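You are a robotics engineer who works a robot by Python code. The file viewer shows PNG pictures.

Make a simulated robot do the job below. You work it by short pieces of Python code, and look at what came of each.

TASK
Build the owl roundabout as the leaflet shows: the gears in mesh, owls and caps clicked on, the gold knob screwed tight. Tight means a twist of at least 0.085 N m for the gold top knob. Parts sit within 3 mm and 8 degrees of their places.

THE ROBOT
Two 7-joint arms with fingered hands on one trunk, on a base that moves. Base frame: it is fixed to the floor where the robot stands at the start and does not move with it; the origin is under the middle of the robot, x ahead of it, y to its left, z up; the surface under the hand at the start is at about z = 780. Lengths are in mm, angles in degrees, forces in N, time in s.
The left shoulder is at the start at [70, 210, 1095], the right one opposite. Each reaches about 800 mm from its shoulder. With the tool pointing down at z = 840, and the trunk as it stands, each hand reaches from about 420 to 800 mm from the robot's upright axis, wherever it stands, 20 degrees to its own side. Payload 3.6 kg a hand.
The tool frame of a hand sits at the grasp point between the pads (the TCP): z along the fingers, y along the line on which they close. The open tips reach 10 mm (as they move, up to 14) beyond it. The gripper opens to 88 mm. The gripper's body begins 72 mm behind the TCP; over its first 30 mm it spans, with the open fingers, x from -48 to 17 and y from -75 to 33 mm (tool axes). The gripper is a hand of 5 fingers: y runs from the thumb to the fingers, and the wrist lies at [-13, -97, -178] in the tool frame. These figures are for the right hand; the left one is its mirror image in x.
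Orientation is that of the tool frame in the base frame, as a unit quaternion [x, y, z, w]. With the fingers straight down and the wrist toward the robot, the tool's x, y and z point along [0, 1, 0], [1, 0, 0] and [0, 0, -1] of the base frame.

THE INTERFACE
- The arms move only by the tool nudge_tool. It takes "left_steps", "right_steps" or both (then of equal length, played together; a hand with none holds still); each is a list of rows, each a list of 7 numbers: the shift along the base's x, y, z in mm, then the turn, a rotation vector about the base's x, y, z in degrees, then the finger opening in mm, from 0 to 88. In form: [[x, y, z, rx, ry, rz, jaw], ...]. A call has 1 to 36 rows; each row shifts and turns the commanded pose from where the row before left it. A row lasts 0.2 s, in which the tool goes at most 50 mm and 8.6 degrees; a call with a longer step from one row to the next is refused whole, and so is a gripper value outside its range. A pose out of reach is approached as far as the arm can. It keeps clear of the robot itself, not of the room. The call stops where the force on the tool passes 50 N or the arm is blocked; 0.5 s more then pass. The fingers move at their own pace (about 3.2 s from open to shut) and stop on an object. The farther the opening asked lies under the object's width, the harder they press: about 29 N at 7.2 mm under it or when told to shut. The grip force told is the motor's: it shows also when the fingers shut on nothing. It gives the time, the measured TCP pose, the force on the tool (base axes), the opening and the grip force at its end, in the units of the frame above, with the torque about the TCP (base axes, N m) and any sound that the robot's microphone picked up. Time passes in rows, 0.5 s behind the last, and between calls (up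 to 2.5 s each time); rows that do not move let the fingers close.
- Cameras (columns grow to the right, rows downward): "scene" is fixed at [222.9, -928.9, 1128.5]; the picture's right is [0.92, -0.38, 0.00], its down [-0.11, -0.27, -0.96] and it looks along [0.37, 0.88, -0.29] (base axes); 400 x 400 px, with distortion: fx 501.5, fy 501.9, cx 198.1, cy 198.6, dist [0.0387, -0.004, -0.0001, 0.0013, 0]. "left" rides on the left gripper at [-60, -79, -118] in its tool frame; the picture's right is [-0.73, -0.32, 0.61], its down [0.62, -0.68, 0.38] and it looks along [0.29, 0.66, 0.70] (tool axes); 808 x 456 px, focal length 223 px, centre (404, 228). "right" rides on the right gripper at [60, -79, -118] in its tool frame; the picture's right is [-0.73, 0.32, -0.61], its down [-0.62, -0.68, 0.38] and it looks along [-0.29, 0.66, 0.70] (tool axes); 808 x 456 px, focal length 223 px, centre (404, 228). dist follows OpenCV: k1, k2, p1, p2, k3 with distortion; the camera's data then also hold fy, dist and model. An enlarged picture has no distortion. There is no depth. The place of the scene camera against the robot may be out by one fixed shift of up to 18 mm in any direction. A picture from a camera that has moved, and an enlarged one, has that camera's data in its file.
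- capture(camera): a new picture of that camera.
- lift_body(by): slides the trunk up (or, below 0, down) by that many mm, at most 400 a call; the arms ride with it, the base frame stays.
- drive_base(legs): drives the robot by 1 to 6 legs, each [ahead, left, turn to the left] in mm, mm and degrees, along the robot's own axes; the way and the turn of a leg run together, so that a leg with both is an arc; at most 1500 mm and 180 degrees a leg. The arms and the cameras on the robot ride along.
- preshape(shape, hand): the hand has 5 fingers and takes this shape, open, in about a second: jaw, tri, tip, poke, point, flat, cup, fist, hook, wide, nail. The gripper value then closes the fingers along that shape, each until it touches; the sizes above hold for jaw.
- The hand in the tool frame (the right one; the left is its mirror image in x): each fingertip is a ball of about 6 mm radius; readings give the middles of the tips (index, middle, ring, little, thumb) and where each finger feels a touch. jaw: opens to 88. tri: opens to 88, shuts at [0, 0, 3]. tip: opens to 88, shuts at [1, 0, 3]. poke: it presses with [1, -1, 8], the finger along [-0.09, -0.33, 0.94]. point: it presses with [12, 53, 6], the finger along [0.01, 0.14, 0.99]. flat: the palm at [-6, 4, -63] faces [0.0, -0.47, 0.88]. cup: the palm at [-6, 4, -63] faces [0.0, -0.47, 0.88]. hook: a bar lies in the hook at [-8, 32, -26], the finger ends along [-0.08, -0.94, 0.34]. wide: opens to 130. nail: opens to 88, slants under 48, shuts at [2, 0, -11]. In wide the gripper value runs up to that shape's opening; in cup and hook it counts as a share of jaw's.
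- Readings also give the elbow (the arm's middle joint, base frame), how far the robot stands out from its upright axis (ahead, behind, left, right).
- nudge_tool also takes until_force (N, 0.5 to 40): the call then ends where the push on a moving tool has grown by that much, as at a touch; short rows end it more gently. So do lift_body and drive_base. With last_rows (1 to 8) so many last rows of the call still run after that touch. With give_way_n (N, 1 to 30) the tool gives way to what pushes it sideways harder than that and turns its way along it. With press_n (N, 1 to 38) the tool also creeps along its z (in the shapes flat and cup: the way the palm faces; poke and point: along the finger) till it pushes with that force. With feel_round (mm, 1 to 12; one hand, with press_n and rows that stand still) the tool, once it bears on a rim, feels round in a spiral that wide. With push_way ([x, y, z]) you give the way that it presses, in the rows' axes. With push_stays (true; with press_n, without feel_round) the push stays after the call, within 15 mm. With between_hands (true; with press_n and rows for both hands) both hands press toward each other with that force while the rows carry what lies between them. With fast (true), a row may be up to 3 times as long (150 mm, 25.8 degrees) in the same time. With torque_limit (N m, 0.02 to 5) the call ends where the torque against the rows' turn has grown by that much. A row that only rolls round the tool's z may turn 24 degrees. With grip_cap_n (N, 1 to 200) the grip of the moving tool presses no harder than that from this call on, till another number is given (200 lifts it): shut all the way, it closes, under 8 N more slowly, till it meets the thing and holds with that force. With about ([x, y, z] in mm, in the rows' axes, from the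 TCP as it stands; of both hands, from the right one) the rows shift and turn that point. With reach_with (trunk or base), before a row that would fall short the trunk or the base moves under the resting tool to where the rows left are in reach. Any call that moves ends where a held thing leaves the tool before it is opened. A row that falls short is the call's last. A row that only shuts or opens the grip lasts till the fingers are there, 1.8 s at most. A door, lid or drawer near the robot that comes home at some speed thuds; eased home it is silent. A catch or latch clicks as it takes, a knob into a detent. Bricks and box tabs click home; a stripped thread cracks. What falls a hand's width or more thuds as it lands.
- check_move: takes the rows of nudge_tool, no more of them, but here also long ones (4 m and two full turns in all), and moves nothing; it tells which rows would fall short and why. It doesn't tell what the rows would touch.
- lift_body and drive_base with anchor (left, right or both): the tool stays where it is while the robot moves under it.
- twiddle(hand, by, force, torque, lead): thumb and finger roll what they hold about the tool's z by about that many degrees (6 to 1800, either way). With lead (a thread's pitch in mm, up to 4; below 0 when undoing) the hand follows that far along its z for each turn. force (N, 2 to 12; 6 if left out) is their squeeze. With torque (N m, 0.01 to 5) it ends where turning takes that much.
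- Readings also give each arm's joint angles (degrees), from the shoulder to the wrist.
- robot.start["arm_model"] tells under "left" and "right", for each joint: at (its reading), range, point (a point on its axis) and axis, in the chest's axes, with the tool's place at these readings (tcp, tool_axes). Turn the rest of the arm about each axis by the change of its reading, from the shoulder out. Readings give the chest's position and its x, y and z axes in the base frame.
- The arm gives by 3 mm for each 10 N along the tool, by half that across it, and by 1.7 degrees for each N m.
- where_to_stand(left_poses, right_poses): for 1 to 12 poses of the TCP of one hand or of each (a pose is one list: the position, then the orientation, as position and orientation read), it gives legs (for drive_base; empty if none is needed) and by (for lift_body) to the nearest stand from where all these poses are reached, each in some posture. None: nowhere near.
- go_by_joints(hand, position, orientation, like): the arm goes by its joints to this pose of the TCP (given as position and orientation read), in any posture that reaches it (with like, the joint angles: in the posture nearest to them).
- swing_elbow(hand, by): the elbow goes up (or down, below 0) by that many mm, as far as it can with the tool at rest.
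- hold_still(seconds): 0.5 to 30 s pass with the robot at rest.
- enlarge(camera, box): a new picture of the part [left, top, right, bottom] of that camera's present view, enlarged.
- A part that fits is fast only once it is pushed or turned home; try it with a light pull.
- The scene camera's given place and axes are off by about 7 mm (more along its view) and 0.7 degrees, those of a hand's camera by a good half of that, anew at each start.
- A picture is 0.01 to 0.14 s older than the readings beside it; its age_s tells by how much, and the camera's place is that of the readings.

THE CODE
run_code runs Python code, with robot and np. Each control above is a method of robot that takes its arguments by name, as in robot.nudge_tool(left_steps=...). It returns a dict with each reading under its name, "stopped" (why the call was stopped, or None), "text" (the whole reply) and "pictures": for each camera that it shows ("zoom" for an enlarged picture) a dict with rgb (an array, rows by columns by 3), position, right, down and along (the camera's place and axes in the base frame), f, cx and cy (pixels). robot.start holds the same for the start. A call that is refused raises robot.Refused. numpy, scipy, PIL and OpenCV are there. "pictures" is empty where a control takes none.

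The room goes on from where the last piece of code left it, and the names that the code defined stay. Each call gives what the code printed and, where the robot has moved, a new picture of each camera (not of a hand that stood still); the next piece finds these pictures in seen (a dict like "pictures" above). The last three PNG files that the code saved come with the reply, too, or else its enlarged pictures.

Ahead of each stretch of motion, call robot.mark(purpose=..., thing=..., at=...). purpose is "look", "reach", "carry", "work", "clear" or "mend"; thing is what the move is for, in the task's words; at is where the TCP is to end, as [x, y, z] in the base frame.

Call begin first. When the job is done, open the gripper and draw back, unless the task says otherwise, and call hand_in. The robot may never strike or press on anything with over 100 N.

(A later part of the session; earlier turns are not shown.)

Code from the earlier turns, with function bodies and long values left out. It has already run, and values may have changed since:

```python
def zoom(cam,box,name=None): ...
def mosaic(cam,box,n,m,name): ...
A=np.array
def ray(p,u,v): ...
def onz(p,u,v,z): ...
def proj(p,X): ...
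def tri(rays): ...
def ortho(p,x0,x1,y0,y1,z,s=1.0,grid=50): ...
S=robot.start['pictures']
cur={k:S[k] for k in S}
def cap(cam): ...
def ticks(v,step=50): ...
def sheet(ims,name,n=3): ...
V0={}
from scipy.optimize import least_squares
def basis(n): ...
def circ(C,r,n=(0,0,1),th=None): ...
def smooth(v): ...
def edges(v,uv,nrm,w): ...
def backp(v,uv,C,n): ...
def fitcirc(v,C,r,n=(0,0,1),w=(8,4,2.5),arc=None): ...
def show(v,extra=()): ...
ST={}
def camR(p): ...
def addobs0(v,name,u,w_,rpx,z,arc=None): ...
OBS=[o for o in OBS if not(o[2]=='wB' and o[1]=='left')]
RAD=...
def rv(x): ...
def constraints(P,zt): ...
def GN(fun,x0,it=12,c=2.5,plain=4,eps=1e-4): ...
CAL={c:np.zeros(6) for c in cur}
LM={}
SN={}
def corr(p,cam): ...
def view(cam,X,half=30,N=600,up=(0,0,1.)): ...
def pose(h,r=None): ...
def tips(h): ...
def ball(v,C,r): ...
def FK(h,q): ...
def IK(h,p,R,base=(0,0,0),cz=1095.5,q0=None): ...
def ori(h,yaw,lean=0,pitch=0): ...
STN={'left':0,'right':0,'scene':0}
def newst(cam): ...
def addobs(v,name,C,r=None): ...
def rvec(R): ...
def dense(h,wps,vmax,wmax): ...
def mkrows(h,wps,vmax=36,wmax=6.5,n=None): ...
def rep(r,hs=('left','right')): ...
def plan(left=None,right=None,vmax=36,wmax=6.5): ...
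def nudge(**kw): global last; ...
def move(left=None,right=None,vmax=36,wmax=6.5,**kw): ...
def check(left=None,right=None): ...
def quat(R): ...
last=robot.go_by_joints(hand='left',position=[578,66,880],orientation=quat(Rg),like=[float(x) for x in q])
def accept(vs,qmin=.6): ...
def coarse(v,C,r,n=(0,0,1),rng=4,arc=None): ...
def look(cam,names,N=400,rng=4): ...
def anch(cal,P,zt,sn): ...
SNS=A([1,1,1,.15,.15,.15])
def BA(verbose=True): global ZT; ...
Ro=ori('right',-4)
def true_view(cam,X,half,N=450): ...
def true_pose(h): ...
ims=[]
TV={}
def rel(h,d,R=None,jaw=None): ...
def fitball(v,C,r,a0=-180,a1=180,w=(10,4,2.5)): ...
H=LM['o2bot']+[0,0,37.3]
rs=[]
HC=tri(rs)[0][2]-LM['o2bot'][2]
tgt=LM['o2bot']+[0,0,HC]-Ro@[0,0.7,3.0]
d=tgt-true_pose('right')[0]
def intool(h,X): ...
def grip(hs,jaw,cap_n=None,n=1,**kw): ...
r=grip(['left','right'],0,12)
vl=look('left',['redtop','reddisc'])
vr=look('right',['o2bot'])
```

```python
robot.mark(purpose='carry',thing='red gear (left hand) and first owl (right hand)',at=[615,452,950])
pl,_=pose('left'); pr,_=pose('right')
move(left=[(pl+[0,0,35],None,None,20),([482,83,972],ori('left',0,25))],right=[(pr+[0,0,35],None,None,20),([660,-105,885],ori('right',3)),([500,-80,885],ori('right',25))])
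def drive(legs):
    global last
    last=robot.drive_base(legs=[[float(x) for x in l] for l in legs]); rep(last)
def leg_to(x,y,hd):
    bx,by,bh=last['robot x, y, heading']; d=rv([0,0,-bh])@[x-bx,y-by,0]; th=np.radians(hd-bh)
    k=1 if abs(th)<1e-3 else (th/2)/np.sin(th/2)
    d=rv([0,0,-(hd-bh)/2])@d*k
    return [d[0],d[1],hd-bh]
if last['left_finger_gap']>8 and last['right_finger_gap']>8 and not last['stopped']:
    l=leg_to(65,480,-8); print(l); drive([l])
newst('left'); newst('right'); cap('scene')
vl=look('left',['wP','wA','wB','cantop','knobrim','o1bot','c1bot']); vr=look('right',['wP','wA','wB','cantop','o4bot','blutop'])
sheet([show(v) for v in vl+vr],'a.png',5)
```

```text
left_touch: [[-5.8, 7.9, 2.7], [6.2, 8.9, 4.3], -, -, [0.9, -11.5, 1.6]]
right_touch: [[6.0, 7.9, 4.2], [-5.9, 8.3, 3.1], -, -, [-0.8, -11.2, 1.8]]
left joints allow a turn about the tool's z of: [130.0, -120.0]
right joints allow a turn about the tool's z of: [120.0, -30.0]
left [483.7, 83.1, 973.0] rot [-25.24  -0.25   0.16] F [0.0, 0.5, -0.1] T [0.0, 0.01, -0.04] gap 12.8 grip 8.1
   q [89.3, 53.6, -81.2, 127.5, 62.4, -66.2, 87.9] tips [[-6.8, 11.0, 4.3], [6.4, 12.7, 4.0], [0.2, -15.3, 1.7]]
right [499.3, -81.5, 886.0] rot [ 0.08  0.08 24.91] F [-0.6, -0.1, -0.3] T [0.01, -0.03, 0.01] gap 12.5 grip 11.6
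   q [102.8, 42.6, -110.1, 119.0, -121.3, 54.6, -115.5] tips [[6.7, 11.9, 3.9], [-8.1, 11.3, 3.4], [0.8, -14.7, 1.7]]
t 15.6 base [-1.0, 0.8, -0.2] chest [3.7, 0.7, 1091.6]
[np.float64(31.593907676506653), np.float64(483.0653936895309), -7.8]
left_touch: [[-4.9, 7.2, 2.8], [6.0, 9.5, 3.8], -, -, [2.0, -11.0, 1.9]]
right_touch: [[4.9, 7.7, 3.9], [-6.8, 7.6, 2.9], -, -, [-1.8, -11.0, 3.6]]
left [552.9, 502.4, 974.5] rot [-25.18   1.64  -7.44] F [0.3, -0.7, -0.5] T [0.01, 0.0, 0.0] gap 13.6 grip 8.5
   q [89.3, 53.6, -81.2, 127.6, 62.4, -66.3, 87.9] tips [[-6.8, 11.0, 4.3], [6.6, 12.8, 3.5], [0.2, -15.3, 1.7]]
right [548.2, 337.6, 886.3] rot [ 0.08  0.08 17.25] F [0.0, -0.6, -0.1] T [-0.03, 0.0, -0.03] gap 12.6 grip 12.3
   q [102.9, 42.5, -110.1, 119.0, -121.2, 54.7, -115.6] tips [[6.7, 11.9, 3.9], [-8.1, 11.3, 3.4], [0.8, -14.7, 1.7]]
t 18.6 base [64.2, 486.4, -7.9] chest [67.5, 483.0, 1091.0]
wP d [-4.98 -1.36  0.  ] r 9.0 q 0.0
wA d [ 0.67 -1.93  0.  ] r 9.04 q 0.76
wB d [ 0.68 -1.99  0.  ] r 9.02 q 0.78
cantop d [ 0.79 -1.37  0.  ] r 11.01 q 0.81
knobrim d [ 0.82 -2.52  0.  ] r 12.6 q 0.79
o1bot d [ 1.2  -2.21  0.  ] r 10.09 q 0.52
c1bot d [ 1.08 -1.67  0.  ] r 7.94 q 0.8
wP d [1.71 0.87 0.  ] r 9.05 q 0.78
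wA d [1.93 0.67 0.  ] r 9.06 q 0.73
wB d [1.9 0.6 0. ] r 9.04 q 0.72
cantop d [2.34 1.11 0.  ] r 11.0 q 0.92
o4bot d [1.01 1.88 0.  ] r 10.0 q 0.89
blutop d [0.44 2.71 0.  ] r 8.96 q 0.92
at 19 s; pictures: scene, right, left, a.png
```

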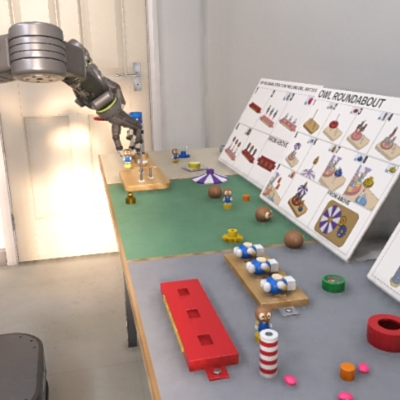

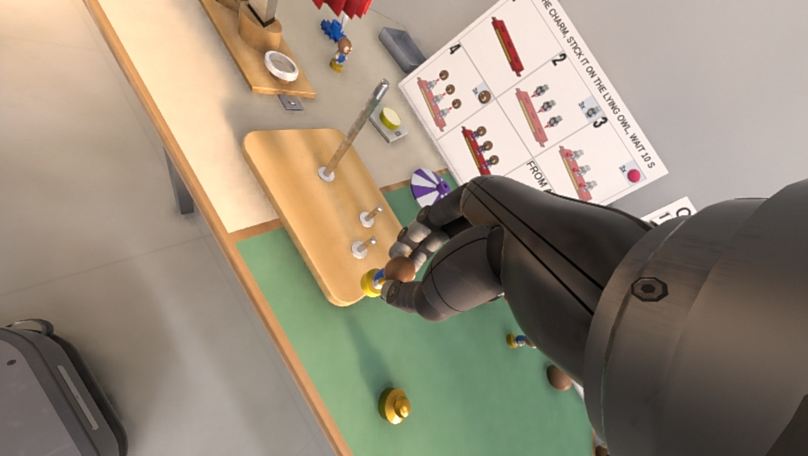

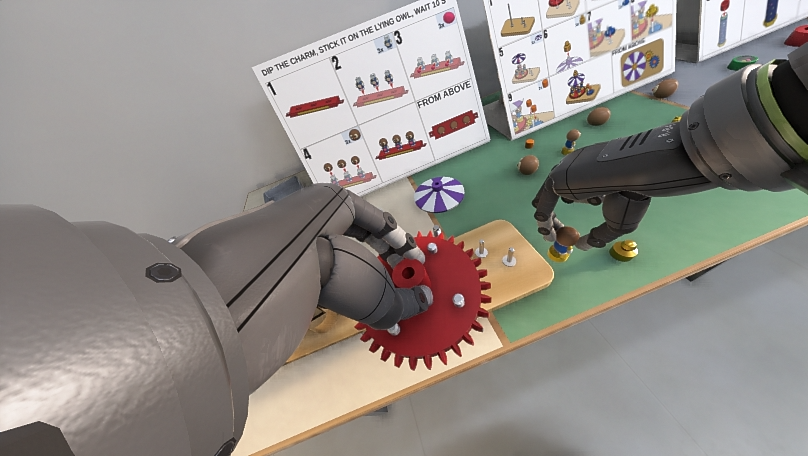

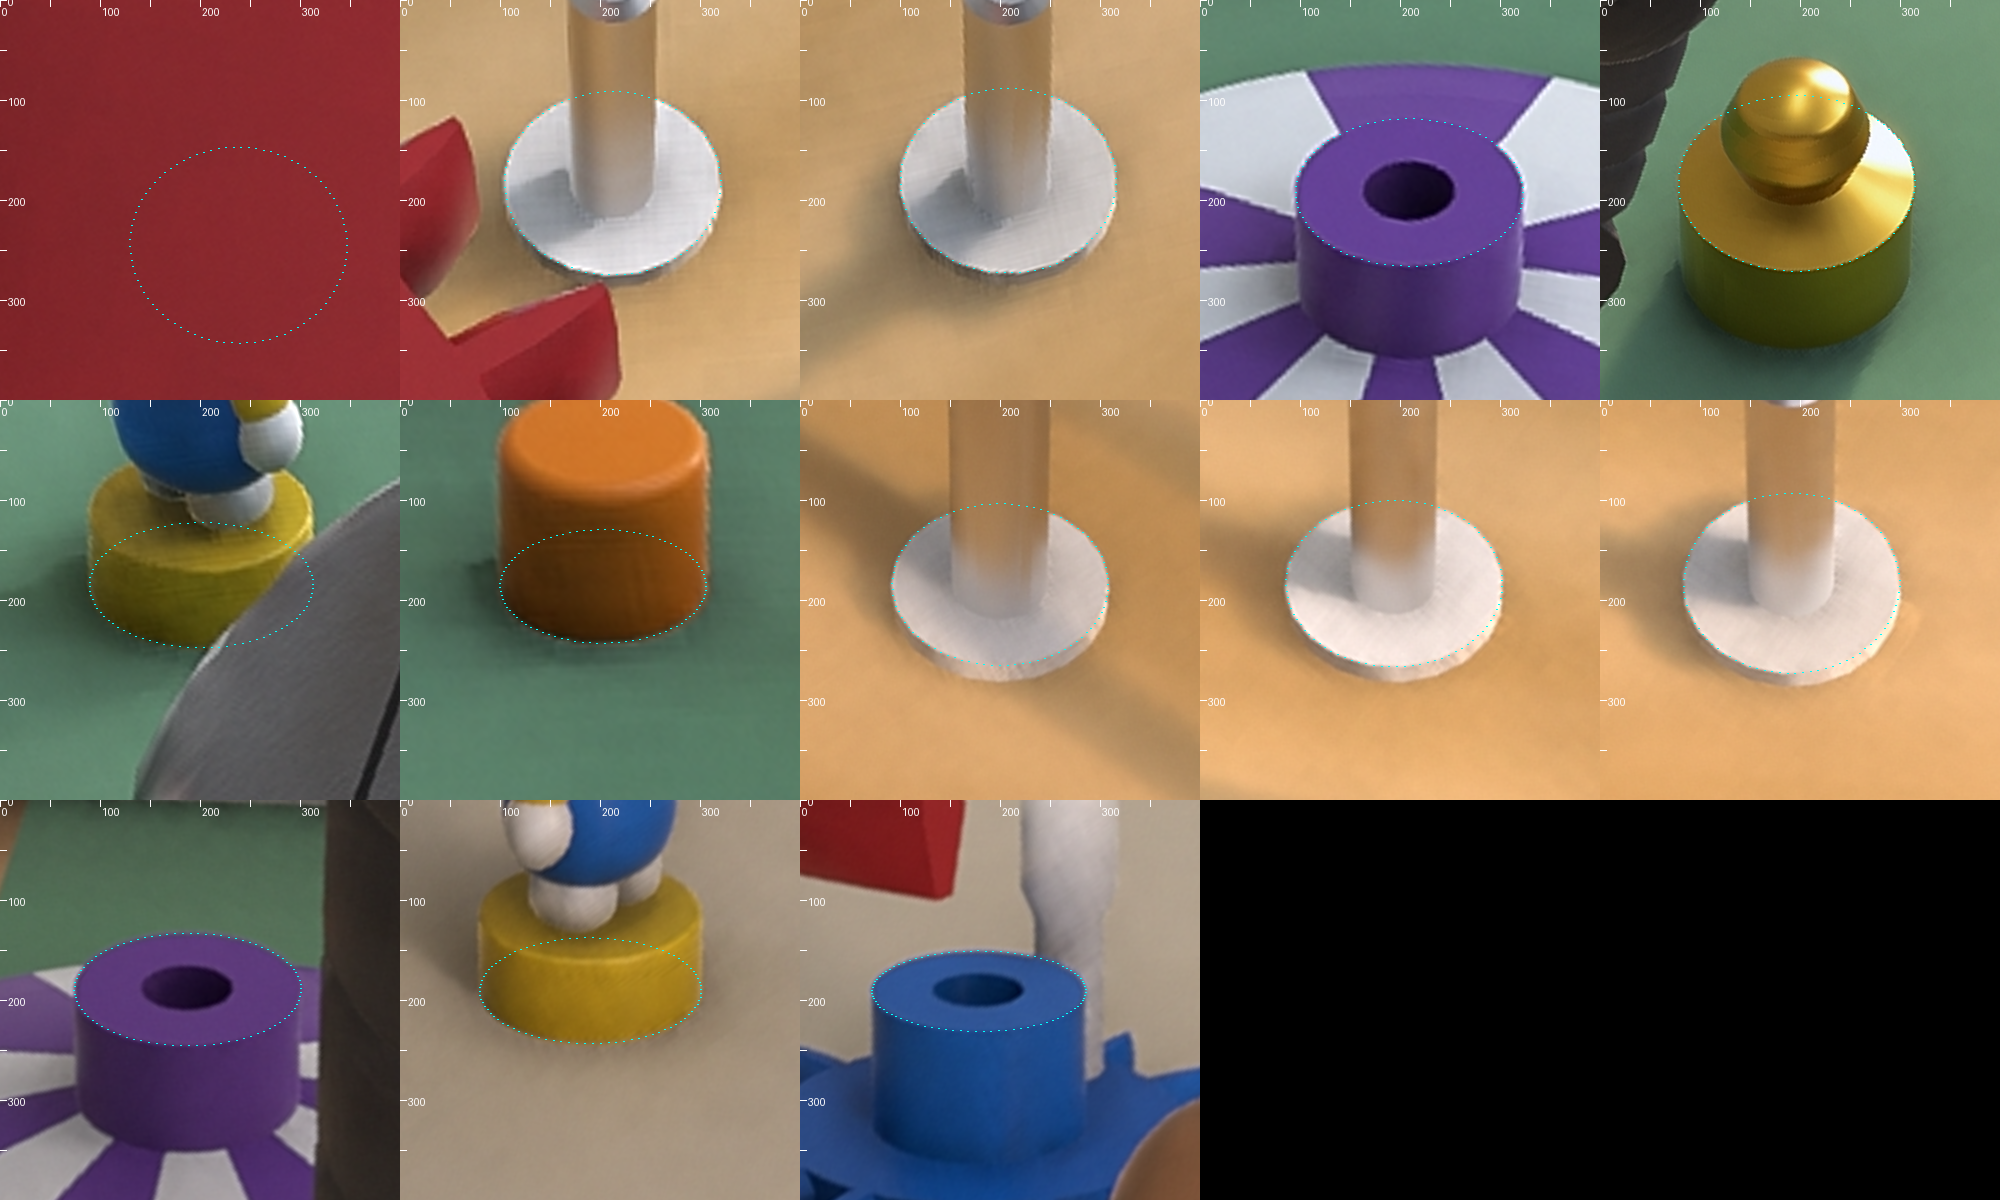

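```python
accept(vl+vr)
BA(['wP','tP','wA','wB','o4bot','blutop'])
MOD={'red':dict(c=[(28,11,'t'),(28,4.35,'t'),(8,44.4,'t'),(8,11,'b')],s=[(9,27,11)]),
     'owl':dict(c=[(0,10,'b'),(8,10,'n')],s=[(0.5,7.5,10)],ball=(37.2,10.45)),
     'slv':dict(c=[(50,10,'t'),(50,4.45,'t'),(0,10,'b')],s=[(1,49,10)]),
     'can':dict(c=[(30,11,'t'),(30,4.45,'t'),(0,52,'b')],s=[(18,29,11)]),
     'knob':dict(c=[(12.7,12.5,'t'),(0,12.5,'b')],s=[(1,12,12.5)]),
     'yel':dict(c=[(20,9,'t'),(20,3.85,'t'),(8,14.4,'n')],s=[(9,19,9)]),
     'blu':dict(c=[(20,9,'t'),(20,3.85,'t'),(8,17.4,'n')],s=[(9,19,9)]),
     'cap':dict(c=[(0,8,'b')],s=[(0.5,12,8)])}
def mpts(m,x,o):
    n=rv([x[3],x[4],0])[:,2]; C=A(x[:3]); P=[];T=[]
    def fr(Cz):
        t=o-Cz; h=t@n; a=t-h*n; d=np.linalg.norm(a); a/=d; return a,np.cross(n,a),h,d
    for z,r,k in m['c']:
        a,b,h,d=fr(C+z*n); lim={'t':177 if h>0 else 85,'b':85 if h>0 else 177,'n':110}[k]
        th=np.radians(np.linspace(-lim,lim,int(lim/3)*(2 if r>30 else 1)))[:,None]
        P.append(C+z*n+r*(np.cos(th)*a+np.sin(th)*b)); T.append(-np.sin(th)*a+np.cos(th)*b)
    for z0,z1,r in m['s']:
        a,b,h,d=fr(C); c=min(r/d,1); s=np.sqrt(1-c*c); zz=np.linspace(z0,z1,15)[:,None]
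        for sg in(-1,1): P.append(C+zz*n+r*(c*a+sg*s*b)); T.append(np.tile(n,(15,1)))
    if 'ball' in m:
        z,r=m['ball']; a,b,h,d=fr(C+z*n); w=o-C-z*n; w/=np.linalg.norm(w); u=np.cross(w,b)
        rz=np.sqrt((r*(w@n))**2+(9.75*(u@n))**2)
        th=np.radians(np.linspace(-177,177,60))[:,None]
        P.append(C+z*n+rz*np.cos(th)*u+r*np.sin(th)*b); T.append(-np.sin(th)*u+np.cos(th)*b)
    return np.vstack(P),np.vstack(T)
def fitobj(vs,name,x0,w=(1.2,.7,.4,.3),prior=(3,3,3,5,5),co=3):
    m=MOD[name]; x=A(x0,float); xp=x.copy()
    for it,ww in enumerate(([0] if co else [])+list(w)):
        E=[]
        for v in vs:
            P,T=mpts(m,x,v['position']); uv=proj(v,P); t=proj(v,P+1e-2*T)-uv; t/=np.linalg.norm(t,axis=1)[:,None]; nr=np.stack([t[:,1],-t[:,0]],1)
            k=v['f']/np.linalg.norm(x[:3]-v['position'])
            if ww==0:
                g=np.arange(-co*k,co*k,2.); O=np.stack(np.meshgrid(g,g),-1).reshape(-1,1,2); im=smooth(v); N=im.shape[0]
                def sm(Q):
                    Q=np.clip(Q.round().astype(int),0,N-1); return im[Q[...,1],Q[...,0]]
                sc=np.minimum(np.linalg.norm(sm(uv+O+2*nr)-sm(uv+O-2*nr),axis=-1),25).mean(1)
                E.append((uv+O[sc.argmax(),0],nr,np.ones(len(uv),bool),k))
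            else:
                e,g,ok=edges(v,uv,nr,max(ww*k,2)); E.append((e,nr,ok,k))
        def fun(y):
            return np.concatenate([(((proj(v,mpts(m,y,v['position'])[0])-e)*nr).sum(1)/k/(0.1 if ww else 1))[ok] for v,(e,nr,ok,k) in zip(vs,E)]+[(y-xp)/A(prior)*(3 if ww else A([3,3,3,30,30]))])
        x,r,Cv=GN(fun,x,it=8,c=1.0,plain=0 if ww else 3)
    q=[]
    for v,(e,nr,ok,k) in zip(vs,E):
        P=mpts(m,x,v['position'])[0]; q.append(round(float((ok&(np.abs(((proj(v,P)-e)*nr).sum(1)/k)<.2)).mean()),2)); v['ov']=v.get('ov',[])+[P]
    print(name,x,'q',q,'sd',np.sqrt(np.diag(Cv))*3)
    return x
p,R=true_pose('left')
g0=p+R@[0,0,3]-[0,0,20]
gv=[true_view('left',g0+[0,0,12],58,800),true_view('scene',g0+[0,0,12],58,800)]
xg=fitobj(gv[:1],'red',[*g0,0,0]); gv[1]['ov']=[mpts(MOD['red'],xg,gv[1]['position'])[0]]
sheet([show(v) for v in gv],'a.png')
pv=[true_view(c,LM['tP'],15,500) for c in['left','right','scene']]
sheet([show(v,[LM['tP']]) for v in pv],'b.png')
```

```text
skip wP
skip o1bot
  res (0, 'scene', 'tipleft4') [-3.88  0.06 -0.79]
chi2 129.3 n 89 zt 779.82 0.52
left [-1.81 -3.71  2.1   0.12  0.08  0.12] +- [0.45 0.43 0.48 0.1  0.1  0.1 ]
right [-0.72  1.2   2.75  0.12 -0.01  0.31] +- [0.43 0.43 0.43 0.11 0.1  0.09]
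scene [ 1.28 -8.8  -2.66  0.59 -0.06  0.89] +- [1.65 0.62 1.19 0.02 0.08 0.06]
 st (0, 'left') [ 0.21 -0.59  0.51] [-0.06  0.05 -0.03]
 st (0, 'right') [-0.04 -0.5   0.26] [-0.    0.    0.05]
 st (1, 'left') [ 1.68  0.28 -0.4 ] [ 0.06 -0.07  0.18]
 st (1, 'right') [-0.57 -0.2   0.53] [-0.05 -0.01 -0.07]
 st (2, 'left') [ 0.18  0.79 -0.06] [ 0.04 -0.    0.09]
 st (2, 'right') [-0.51 -0.65 -0.04] [-0.04  0.02 -0.06]
 st (3, 'left') [ 0.21  0.42 -0.71] [ 0.02 -0.02 -0.04]
 st (3, 'right') [-0.79 -0.69 -0.33] [ 0.07 -0.01 -0.09]
 st (4, 'left') [-0.18  1.1  -0.16] [ 0.05 -0.06 -0.05]
wP [615.9  450.08 799.46] [0.73 0.6  0.51]
tP [615.9  450.08 920.79] [0.74 0.61 0.55]
wA [622.32 383.54 799.46] [0.66 0.53 0.51]
wB [589.19 361.57 799.46] [0.63 0.52 0.51]
o4bot [781.46 617.88 779.83] [1.06 0.97 0.55]
blutop [837.73 689.98 799.58] [1.23 1.21 0.54]
red [550.59 502.5  950.93  -1.59   2.09] q [0.69] sd [0.09 0.05 0.13 0.13 0.16]
at 19 s; pictures: a.png, b.png
```

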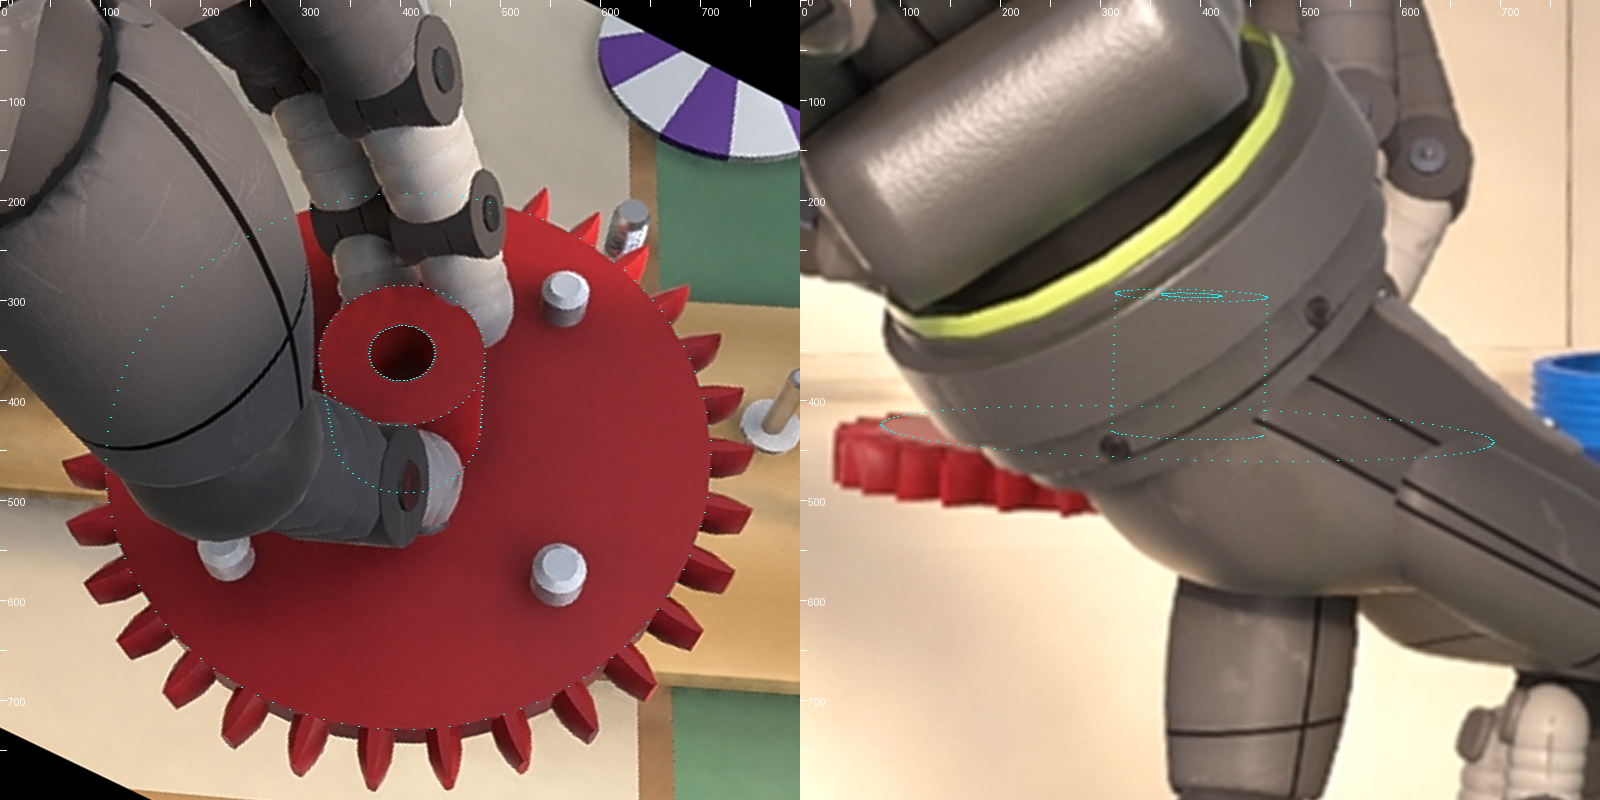

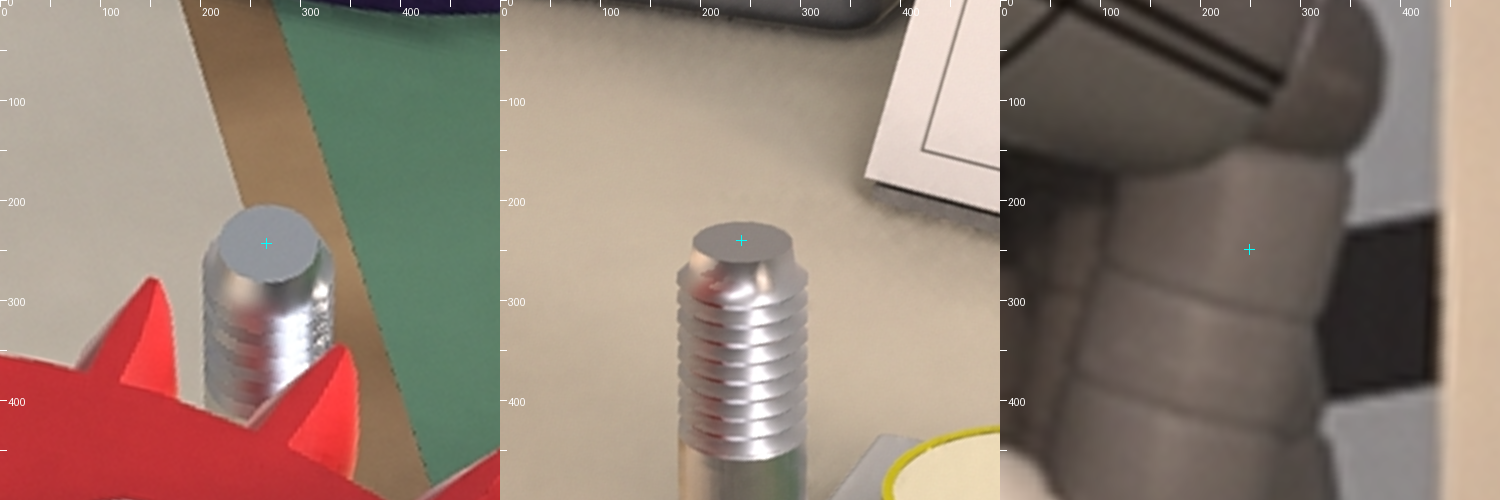

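```python
addobs(view('left',LM['tP'],15,100),'tP',LM['tP']) if False else None
def hold(h,x,yaw=0):
    """store the object's pose in the tool frame"""
    p,R=true_pose(h); Ro_=rv([x[3],x[4],0])@rv([0,0,yaw]); INH[h]=(R.T@(A(x[:3])-p),R.T@Ro_); print('in tool',INH[h][0])
INH={}
def objpose(h):
    p,R=true_pose(h); t,Q=INH[h]; Q=R@Q; n=Q[:,2]
    return A([*(p+R@t),-np.degrees(n[1]),np.degrees(n[0])]),np.degrees(np.arctan2(Q[1,0],Q[0,0]))
def objto(h,X,yaw=None,jaw=None,v=36):
    t,Q=INH[h]; yaw=objpose(h)[1] if yaw is None else yaw
    Rn=rv([0,0,yaw])@Q.T; pn=A(X,float)-Rn@t
    p,R=true_pose(h); pr,Rr=pose(h)
    return (pr+pn-p,Rn@R.T@Rr,jaw,v)
n=rv([xg[3],xg[4],0])[:,2]
st=backp(gv[0],A([[566,289],[559,567.]]),xg[:3]+13.9*n,n)-(xg[:3]+13.9*n); print(st,np.degrees(np.arctan2(st[:,1],st[:,0])),np.linalg.norm(st,axis=1))
gy=np.degrees(np.arctan2(st[0,1],st[0,0]))
hold('left',xg,gy)
POLE=A([615.9,450.0,0])
def localize(h,names,draw=None,rng=4):
    newst(h); vs=look(h,names,rng=rng); n0=len(OBS); accept(vs); ob=OBS[n0:]
    p,R=ST[STN[h],h]
    def fun(e):
        ee=e+CAL[h]; pc=p+R@ee[:3]; Rc=R@rv(ee[3:]); r=[e/SNS]
        for _,_,n,d,ar in ob:
            q=Rc.T@(LM[n]-pc); D=np.linalg.norm(q); r.append((q-d*D)/(0.08+D*.0003)); r.append([(ar*D-RAD[n])/.1])
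        return np.concatenate(r)
    e,r,_=GN(fun,np.zeros(6)); SN[STN[h],h]=e; print(h,'station',R@e[:3],R@e[3:],'chi',round(r@r,1),len(ob))
    if draw: sheet([show(v) for v in vs],draw,5)
SNS=A([.9,.8,.6,.07,.07,.1])
w=objto('left',POLE+[0,0,924],-53)
robot.mark(purpose='carry',thing='red gear',at=w[0].round(1).tolist())
move(left=[objto('left',POLE+[-8,6,940],-53,v=25),w[:3]+(12,)])
localize('left',['wA','wB','cantop','knobrim','o1bot','c1bot'])
cap('right'); cap('scene')
x0=objpose('left')[0]; print(x0)
gv=[true_view(c,x0[:3]+[0,0,8],58,800) for c in['left','right']]
xg=fitobj(gv,'red',x0,co=1.5)
sheet([show(v) for v in gv],'a.png')
```

```text
[[ 17.9  -26.06   0.07]
 [-26.4  -18.38   1.47]] [ -55.51 -145.15] [31.61 32.2 ]
in tool [ 8.79 -2.16 21.83]
left_touch: [[-6.1, 7.2, 2.0], [7.7, 9.7, 3.9], -, -, [1.4, -10.9, 2.1]]
right_touch: [[4.3, 8.5, 4.2], [-6.7, 8.9, 2.8], -, -, [-1.3, -9.9, 3.5]]
left joints allow a turn about the tool's z of: [130.0, -110.0]
left [616.7, 450.7, 947.9] rot [-23.43  -0.9   -5.47] F [-0.4, 0.4, -1.3] T [0.0, -0.03, -0.01] gap 13.0 grip 8.1
   q [86.4, 39.4, -83.5, 111.4, 54.2, -65.8, 88.1] tips [[-8.2, 10.5, 3.0], [8.4, 12.6, 2.9], [1.2, -14.9, 3.0]]
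t 20.4 base [64.1, 486.5, -7.9] chest [67.1, 486.0, 1091.7]
wA d [ 0.82 -0.99  0.  ] r 9.04 q 0.56
wB d [ 0.75 -1.03  0.  ] r 9.02 q 0.75
cantop d [ 0.94 -0.86  0.  ] r 11.0 q 0.82
knobrim d [ 0.76 -1.46  0.  ] r 12.63 q 0.33
o1bot d [ 1.25 -1.66  0.  ] r 10.1 q 0.97
c1bot d [ 1.14 -1.17  0.  ] r 7.89 q 0.91
skip wA
skip knobrim
left station [-0.57  0.7  -0.25] [ 0.05  0.   -0.04] chi 4.6 4
[614.73 451.   924.06  -0.    -0.02]
red [615.54 451.25 924.42  -0.67  -0.36] q [0.4, 0.3] sd [0.09 0.08 0.06 0.16 0.15]
at 20 s; pictures: scene, left, a.png
```

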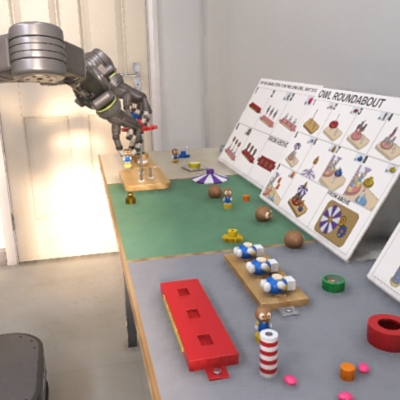

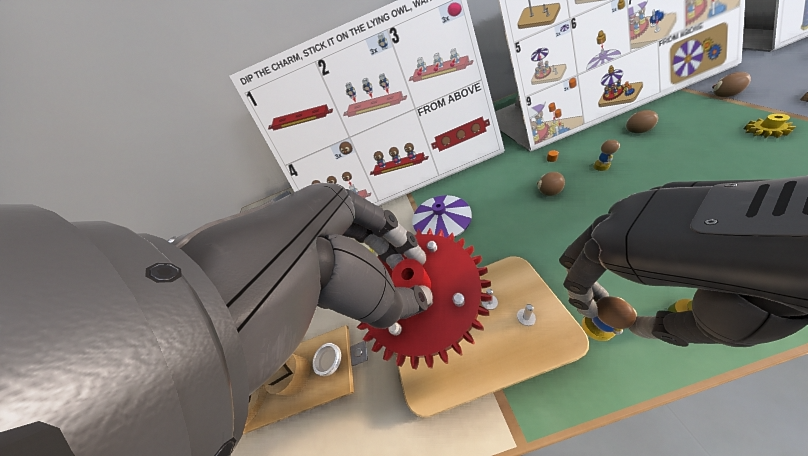

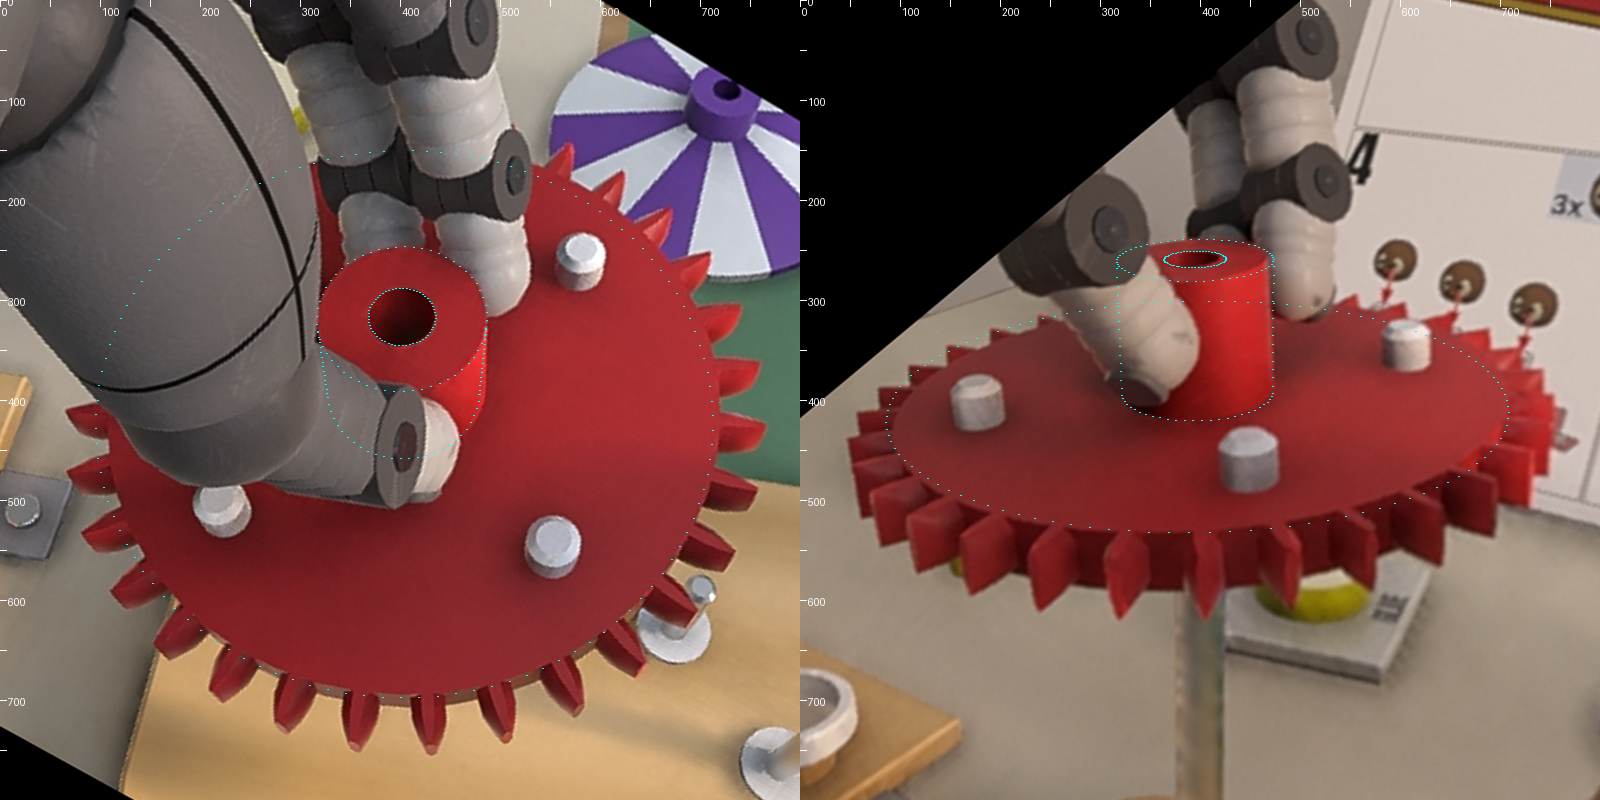

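```python
hold('left',A([615.35,451.2,924.3,-0.5,-0.2]),-53)
robot.mark(purpose='carry',thing='red gear',at=[617,450,823])
move(left=[objto('left',POLE+[0,0,922.5],v=2),objto('left',POLE+[0,0,917],v=2.5),objto('left',POLE+[0,0,872],v=6)],until_force=4)
localize('left',['wB','cantop','knobrim','o1bot','c1bot'])
cap('right'); cap('scene')
x0=objpose('left')[0]; print(x0)
gv=[true_view(c,x0[:3]+[0,0,25],70,600) for c in['left','right','scene']]
MOD['red']['c'][2]=(8,44.25,'t')
xg=fitobj(gv[:2],'red',x0,co=1.5)
sheet([show(v) for v in gv],'a.png')
```

```text
in tool [ 8.93 -1.55 21.53]
left_touch: [[-6.0, 6.1, 2.4], [5.4, 8.9, 3.0], -, -, [1.9, -12.4, 1.8]]
right_touch: [[5.2, 9.2, 4.0], [-6.2, 9.4, 4.5], -, -, [-0.6, -11.6, 2.3]]
left joints allow a turn about the tool's z of: [40.0, -110.0]
left [616.5, 450.7, 894.6] rot [-22.94  -0.57  -5.39] F [-1.8, -1.2, 0.0] T [-0.01, 0.03, 0.02] gap 13.2 grip 8.5
   q [81.9, 38.9, -87.2, 110.2, 47.8, -61.8, 90.3] tips [[-8.2, 10.5, 3.0], [8.8, 12.5, 3.0], [0.7, -15.1, 3.6]]
t 23.6 base [64.1, 486.5, -7.9] chest [66.3, 485.6, 1090.8]
wB d [ 1.29 -1.09  0.  ] r 9.02 q 0.76
cantop d [ 1.73 -1.08  0.  ] r 11.02 q 0.89
knobrim d [ 0.76 -5.83  0.  ] r 13.0 q 0.2
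o1bot d [ 1.46 -1.19  0.  ] r 10.08 q 0.99
c1bot d [ 1.47 -1.14  0.  ] r 8.05 q 0.97
skip knobrim
left station [-1.08  1.01 -0.41] [-0.03  0.02 -0.01] chi 5.3 4
[614.48 451.56 870.82  -0.07   0.12]
red [615.05 450.   873.63  -1.03   0.26] q [0.25, 0.33] sd [0.09 0.05 0.08 0.12 0.13]
at 24 s; pictures: scene, left, a.png
```

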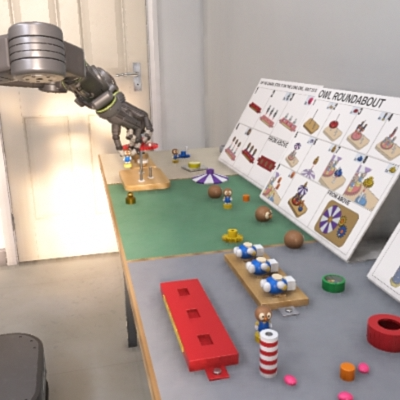

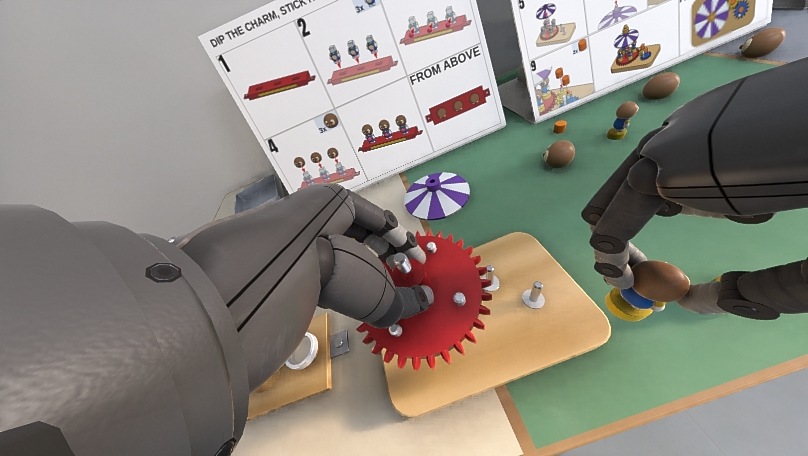

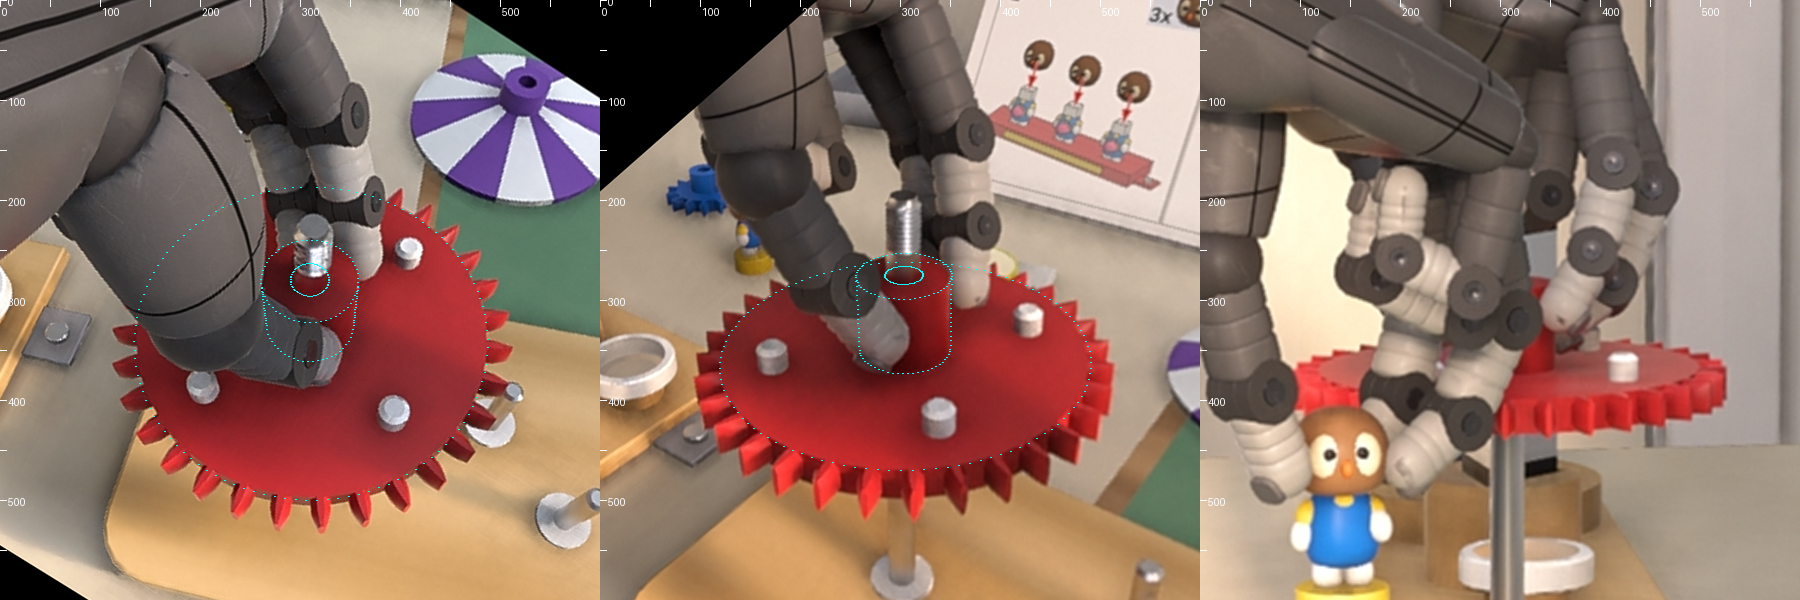

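```python
rows=[[-.2,-.5,-4,0,0,0,0],[-.1,-.4,-5,0,0,0,0]]+[[0,0,-5,0,0,0,0]]*12+[[0,0,-2.5,0,0,0,0],[0,0,-1.5,0,0,0,0],[0,0,-1,0,0,0,0],[0,0,-.7,0,0,0,0]]
nudge(left_steps=rows,until_force=4)
localize('left',['wA','wB','cantop','o1bot','c1bot'])
cap('right'); cap('scene')
x0=objpose('left')[0]; print(x0)
x0=A([615.9,450,max(799.5,x0[2]+2.8),0,0])
gv=[true_view(c,x0[:3]+[0,0,25],70,600) for c in['left','right','scene']]
xg=fitobj(gv[:2],'red',x0,co=1.5)
sheet([show(v) for v in gv],'a.png')
```

```text
STOPPED: stopped in row 18 (left hand): the force on the tool changed by as much as was asked; the commanded pose now lies on the row's line, as far along as the tool got
left_touch: [[-4.7, 6.3, 1.9], [6.1, 10.2, 4.2], -, -, [1.0, -9.2, 2.1]]
right_touch: [[5.0, 8.1, 4.2], [-5.7, 9.7, 3.1], -, -, [-2.0, -11.9, 3.1]]
left joints allow a turn about the tool's z of: [40.0, -130.0]
stopped in row 18 (left hand): the force on the tool changed by as much as was asked; the commanded pose now lies on the row's line, as far along as the tool got
left [616.4, 448.8, 823.0] rot [-22.94  -0.73  -5.39] F [-0.9, -0.6, 0.3] T [0.04, 0.01, 0.0] gap 13.8 grip 12.4
   q [74.1, 37.8, -90.7, 107.0, 37.5, -56.1, 93.7] tips [[-6.9, 9.9, 2.8], [6.0, 12.9, 3.2], [0.1, -13.5, 1.3]]
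t 28.3 base [64.1, 486.5, -7.9] chest [66.7, 485.5, 1090.4]
wA d [ 1.66 -1.56  0.  ] r 9.07 q 0.78
wB d [ 1.46 -1.71  0.  ] r 9.06 q 0.79
cantop d [ 3.04 -1.71  0.  ] r 11.09 q 0.95
o1bot d [ 2.88 -4.21  0.  ] r 10.15 q 1.0
c1bot d [ 3.4  -2.63  0.  ] r 7.06 q 0.54
skip c1bot
left station [-0.98  0.95 -0.96] [ 0.07  0.01 -0.03] chi 5.8 4
[614.55 449.83 798.67   0.03  -0.04]
red [614.78 450.21 801.89  -0.47   0.92] q [0.25, 0.37] sd [0.09 0.05 0.11 0.14 0.13]
at 28 s; pictures: scene, left, a.png
```

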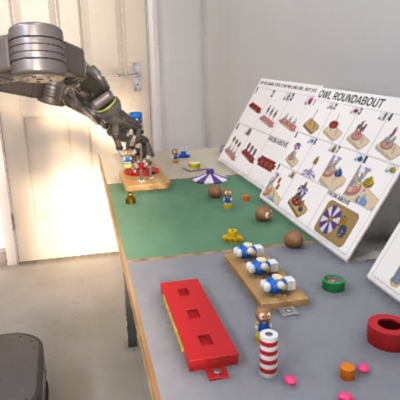

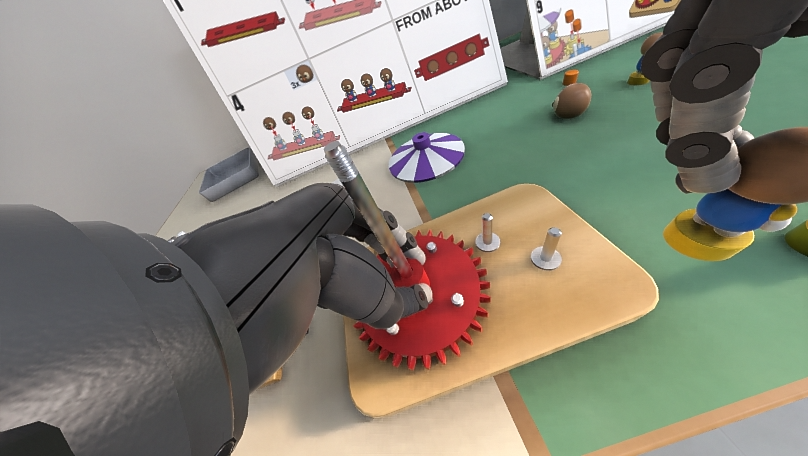

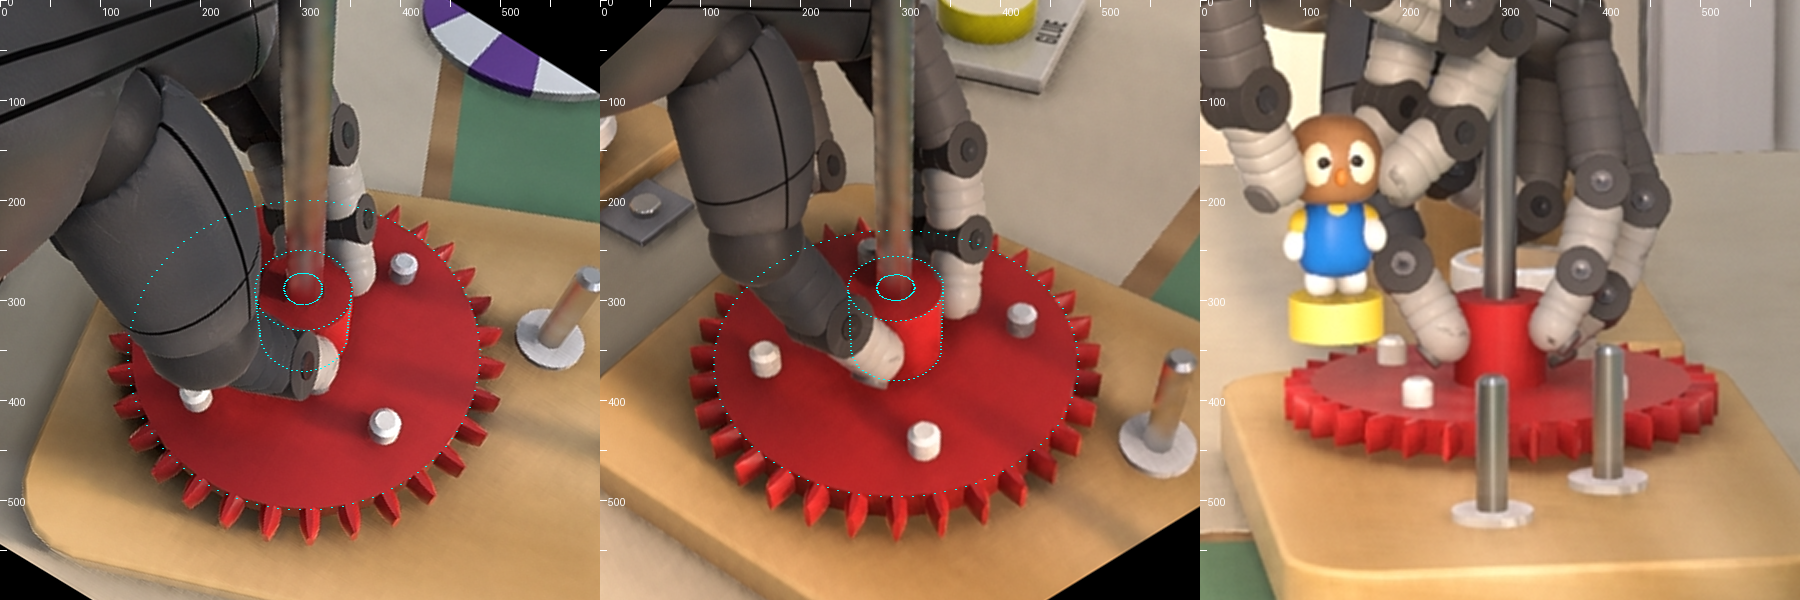

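```python
localize('right',['wA','wB','cantop','o4bot','blutop'])
gv=[true_view(c,x0[:3]+[0,0,15],58,700) for c in['left','right','scene']]
xg=fitobj(gv,'red',[615.9,450,801,0,0],co=1.5)
p,R=true_pose('right'); o0=p+R@[0,0,40]
ov=[true_view(c,o0+[0,0,22],34,600) for c in['left','right','scene']]
xo=fitobj(ov,'owl',[*o0,0,0],co=2)
sheet([show(v) for v in ov],'a.png')
print(tri([ray(corr(S['left'],'left'),338,333),ray(corr(cur['right'],'right'),262,17)]))
def recorr(v):
    z=v['src']; zc=corr(z,'scene'); Q=zc['Rc']@zc['nom'][1].T
    return dict(v,position=zc['position'],right=Q@v['right'],down=Q@v['down'],along=Q@v['along'])
kv=recorr(V0['kal','scene'])
print('prism base',tri([ray(corr(S['left'],'left'),338,333),ray(corr(cur['right'],'right'),262,17),ray(kv,352,428)]))
print('tube base',tri([ray(corr(S['left'],'left'),322,348),ray(kv,328,432)]))
for n,uv,y in[('prism top',(349,184),645),('tube top',(323,88),700)]:
    o,d=ray(kv,*uv); print(n,o+d*(y-o[1])/d[1])
ortho(corr(cur['right'],'right'),480,980,250,850,780,1.6).save('b.png')
```

```text
wA d [1.84 2.32 0.  ] r 9.04 q 0.78
wB d [1.84 2.26 0.  ] r 9.02 q 0.74
cantop d [1.62 2.51 0.  ] r 10.97 q 0.94
o4bot d [3.5  3.22 0.  ] r 11.96 q 0.17
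blutop d [1.25 2.66 0.  ] r 8.97 q 0.71
skip o4bot
right station [-1.67 -2.15 -0.43] [ 0.01 -0.04 -0.06] chi 14.5 4
red [616.04 449.64 799.65  -0.28   0.04] q [0.42, 0.44, 0.51] sd [0.04 0.04 0.03 0.08 0.07]
owl [547.72 337.16 847.05  -0.15   0.31] q [0.47, 0.65, 0.45] sd [0.04 0.06 0.06 0.16 0.14]
(array([676.75, 650.51, 810.07]), [3.41, 3.41])
prism base (array([671.88, 643.69, 815.54]), [3.87, 3.29, 0.65])
tube base (array([682.74, 731.64, 795.89]), [3.23, 3.23])
prism top [671.58 645.   911.91]
tube top [676.9  700.   943.21]
at 28 s; pictures: a.png, b.png
```

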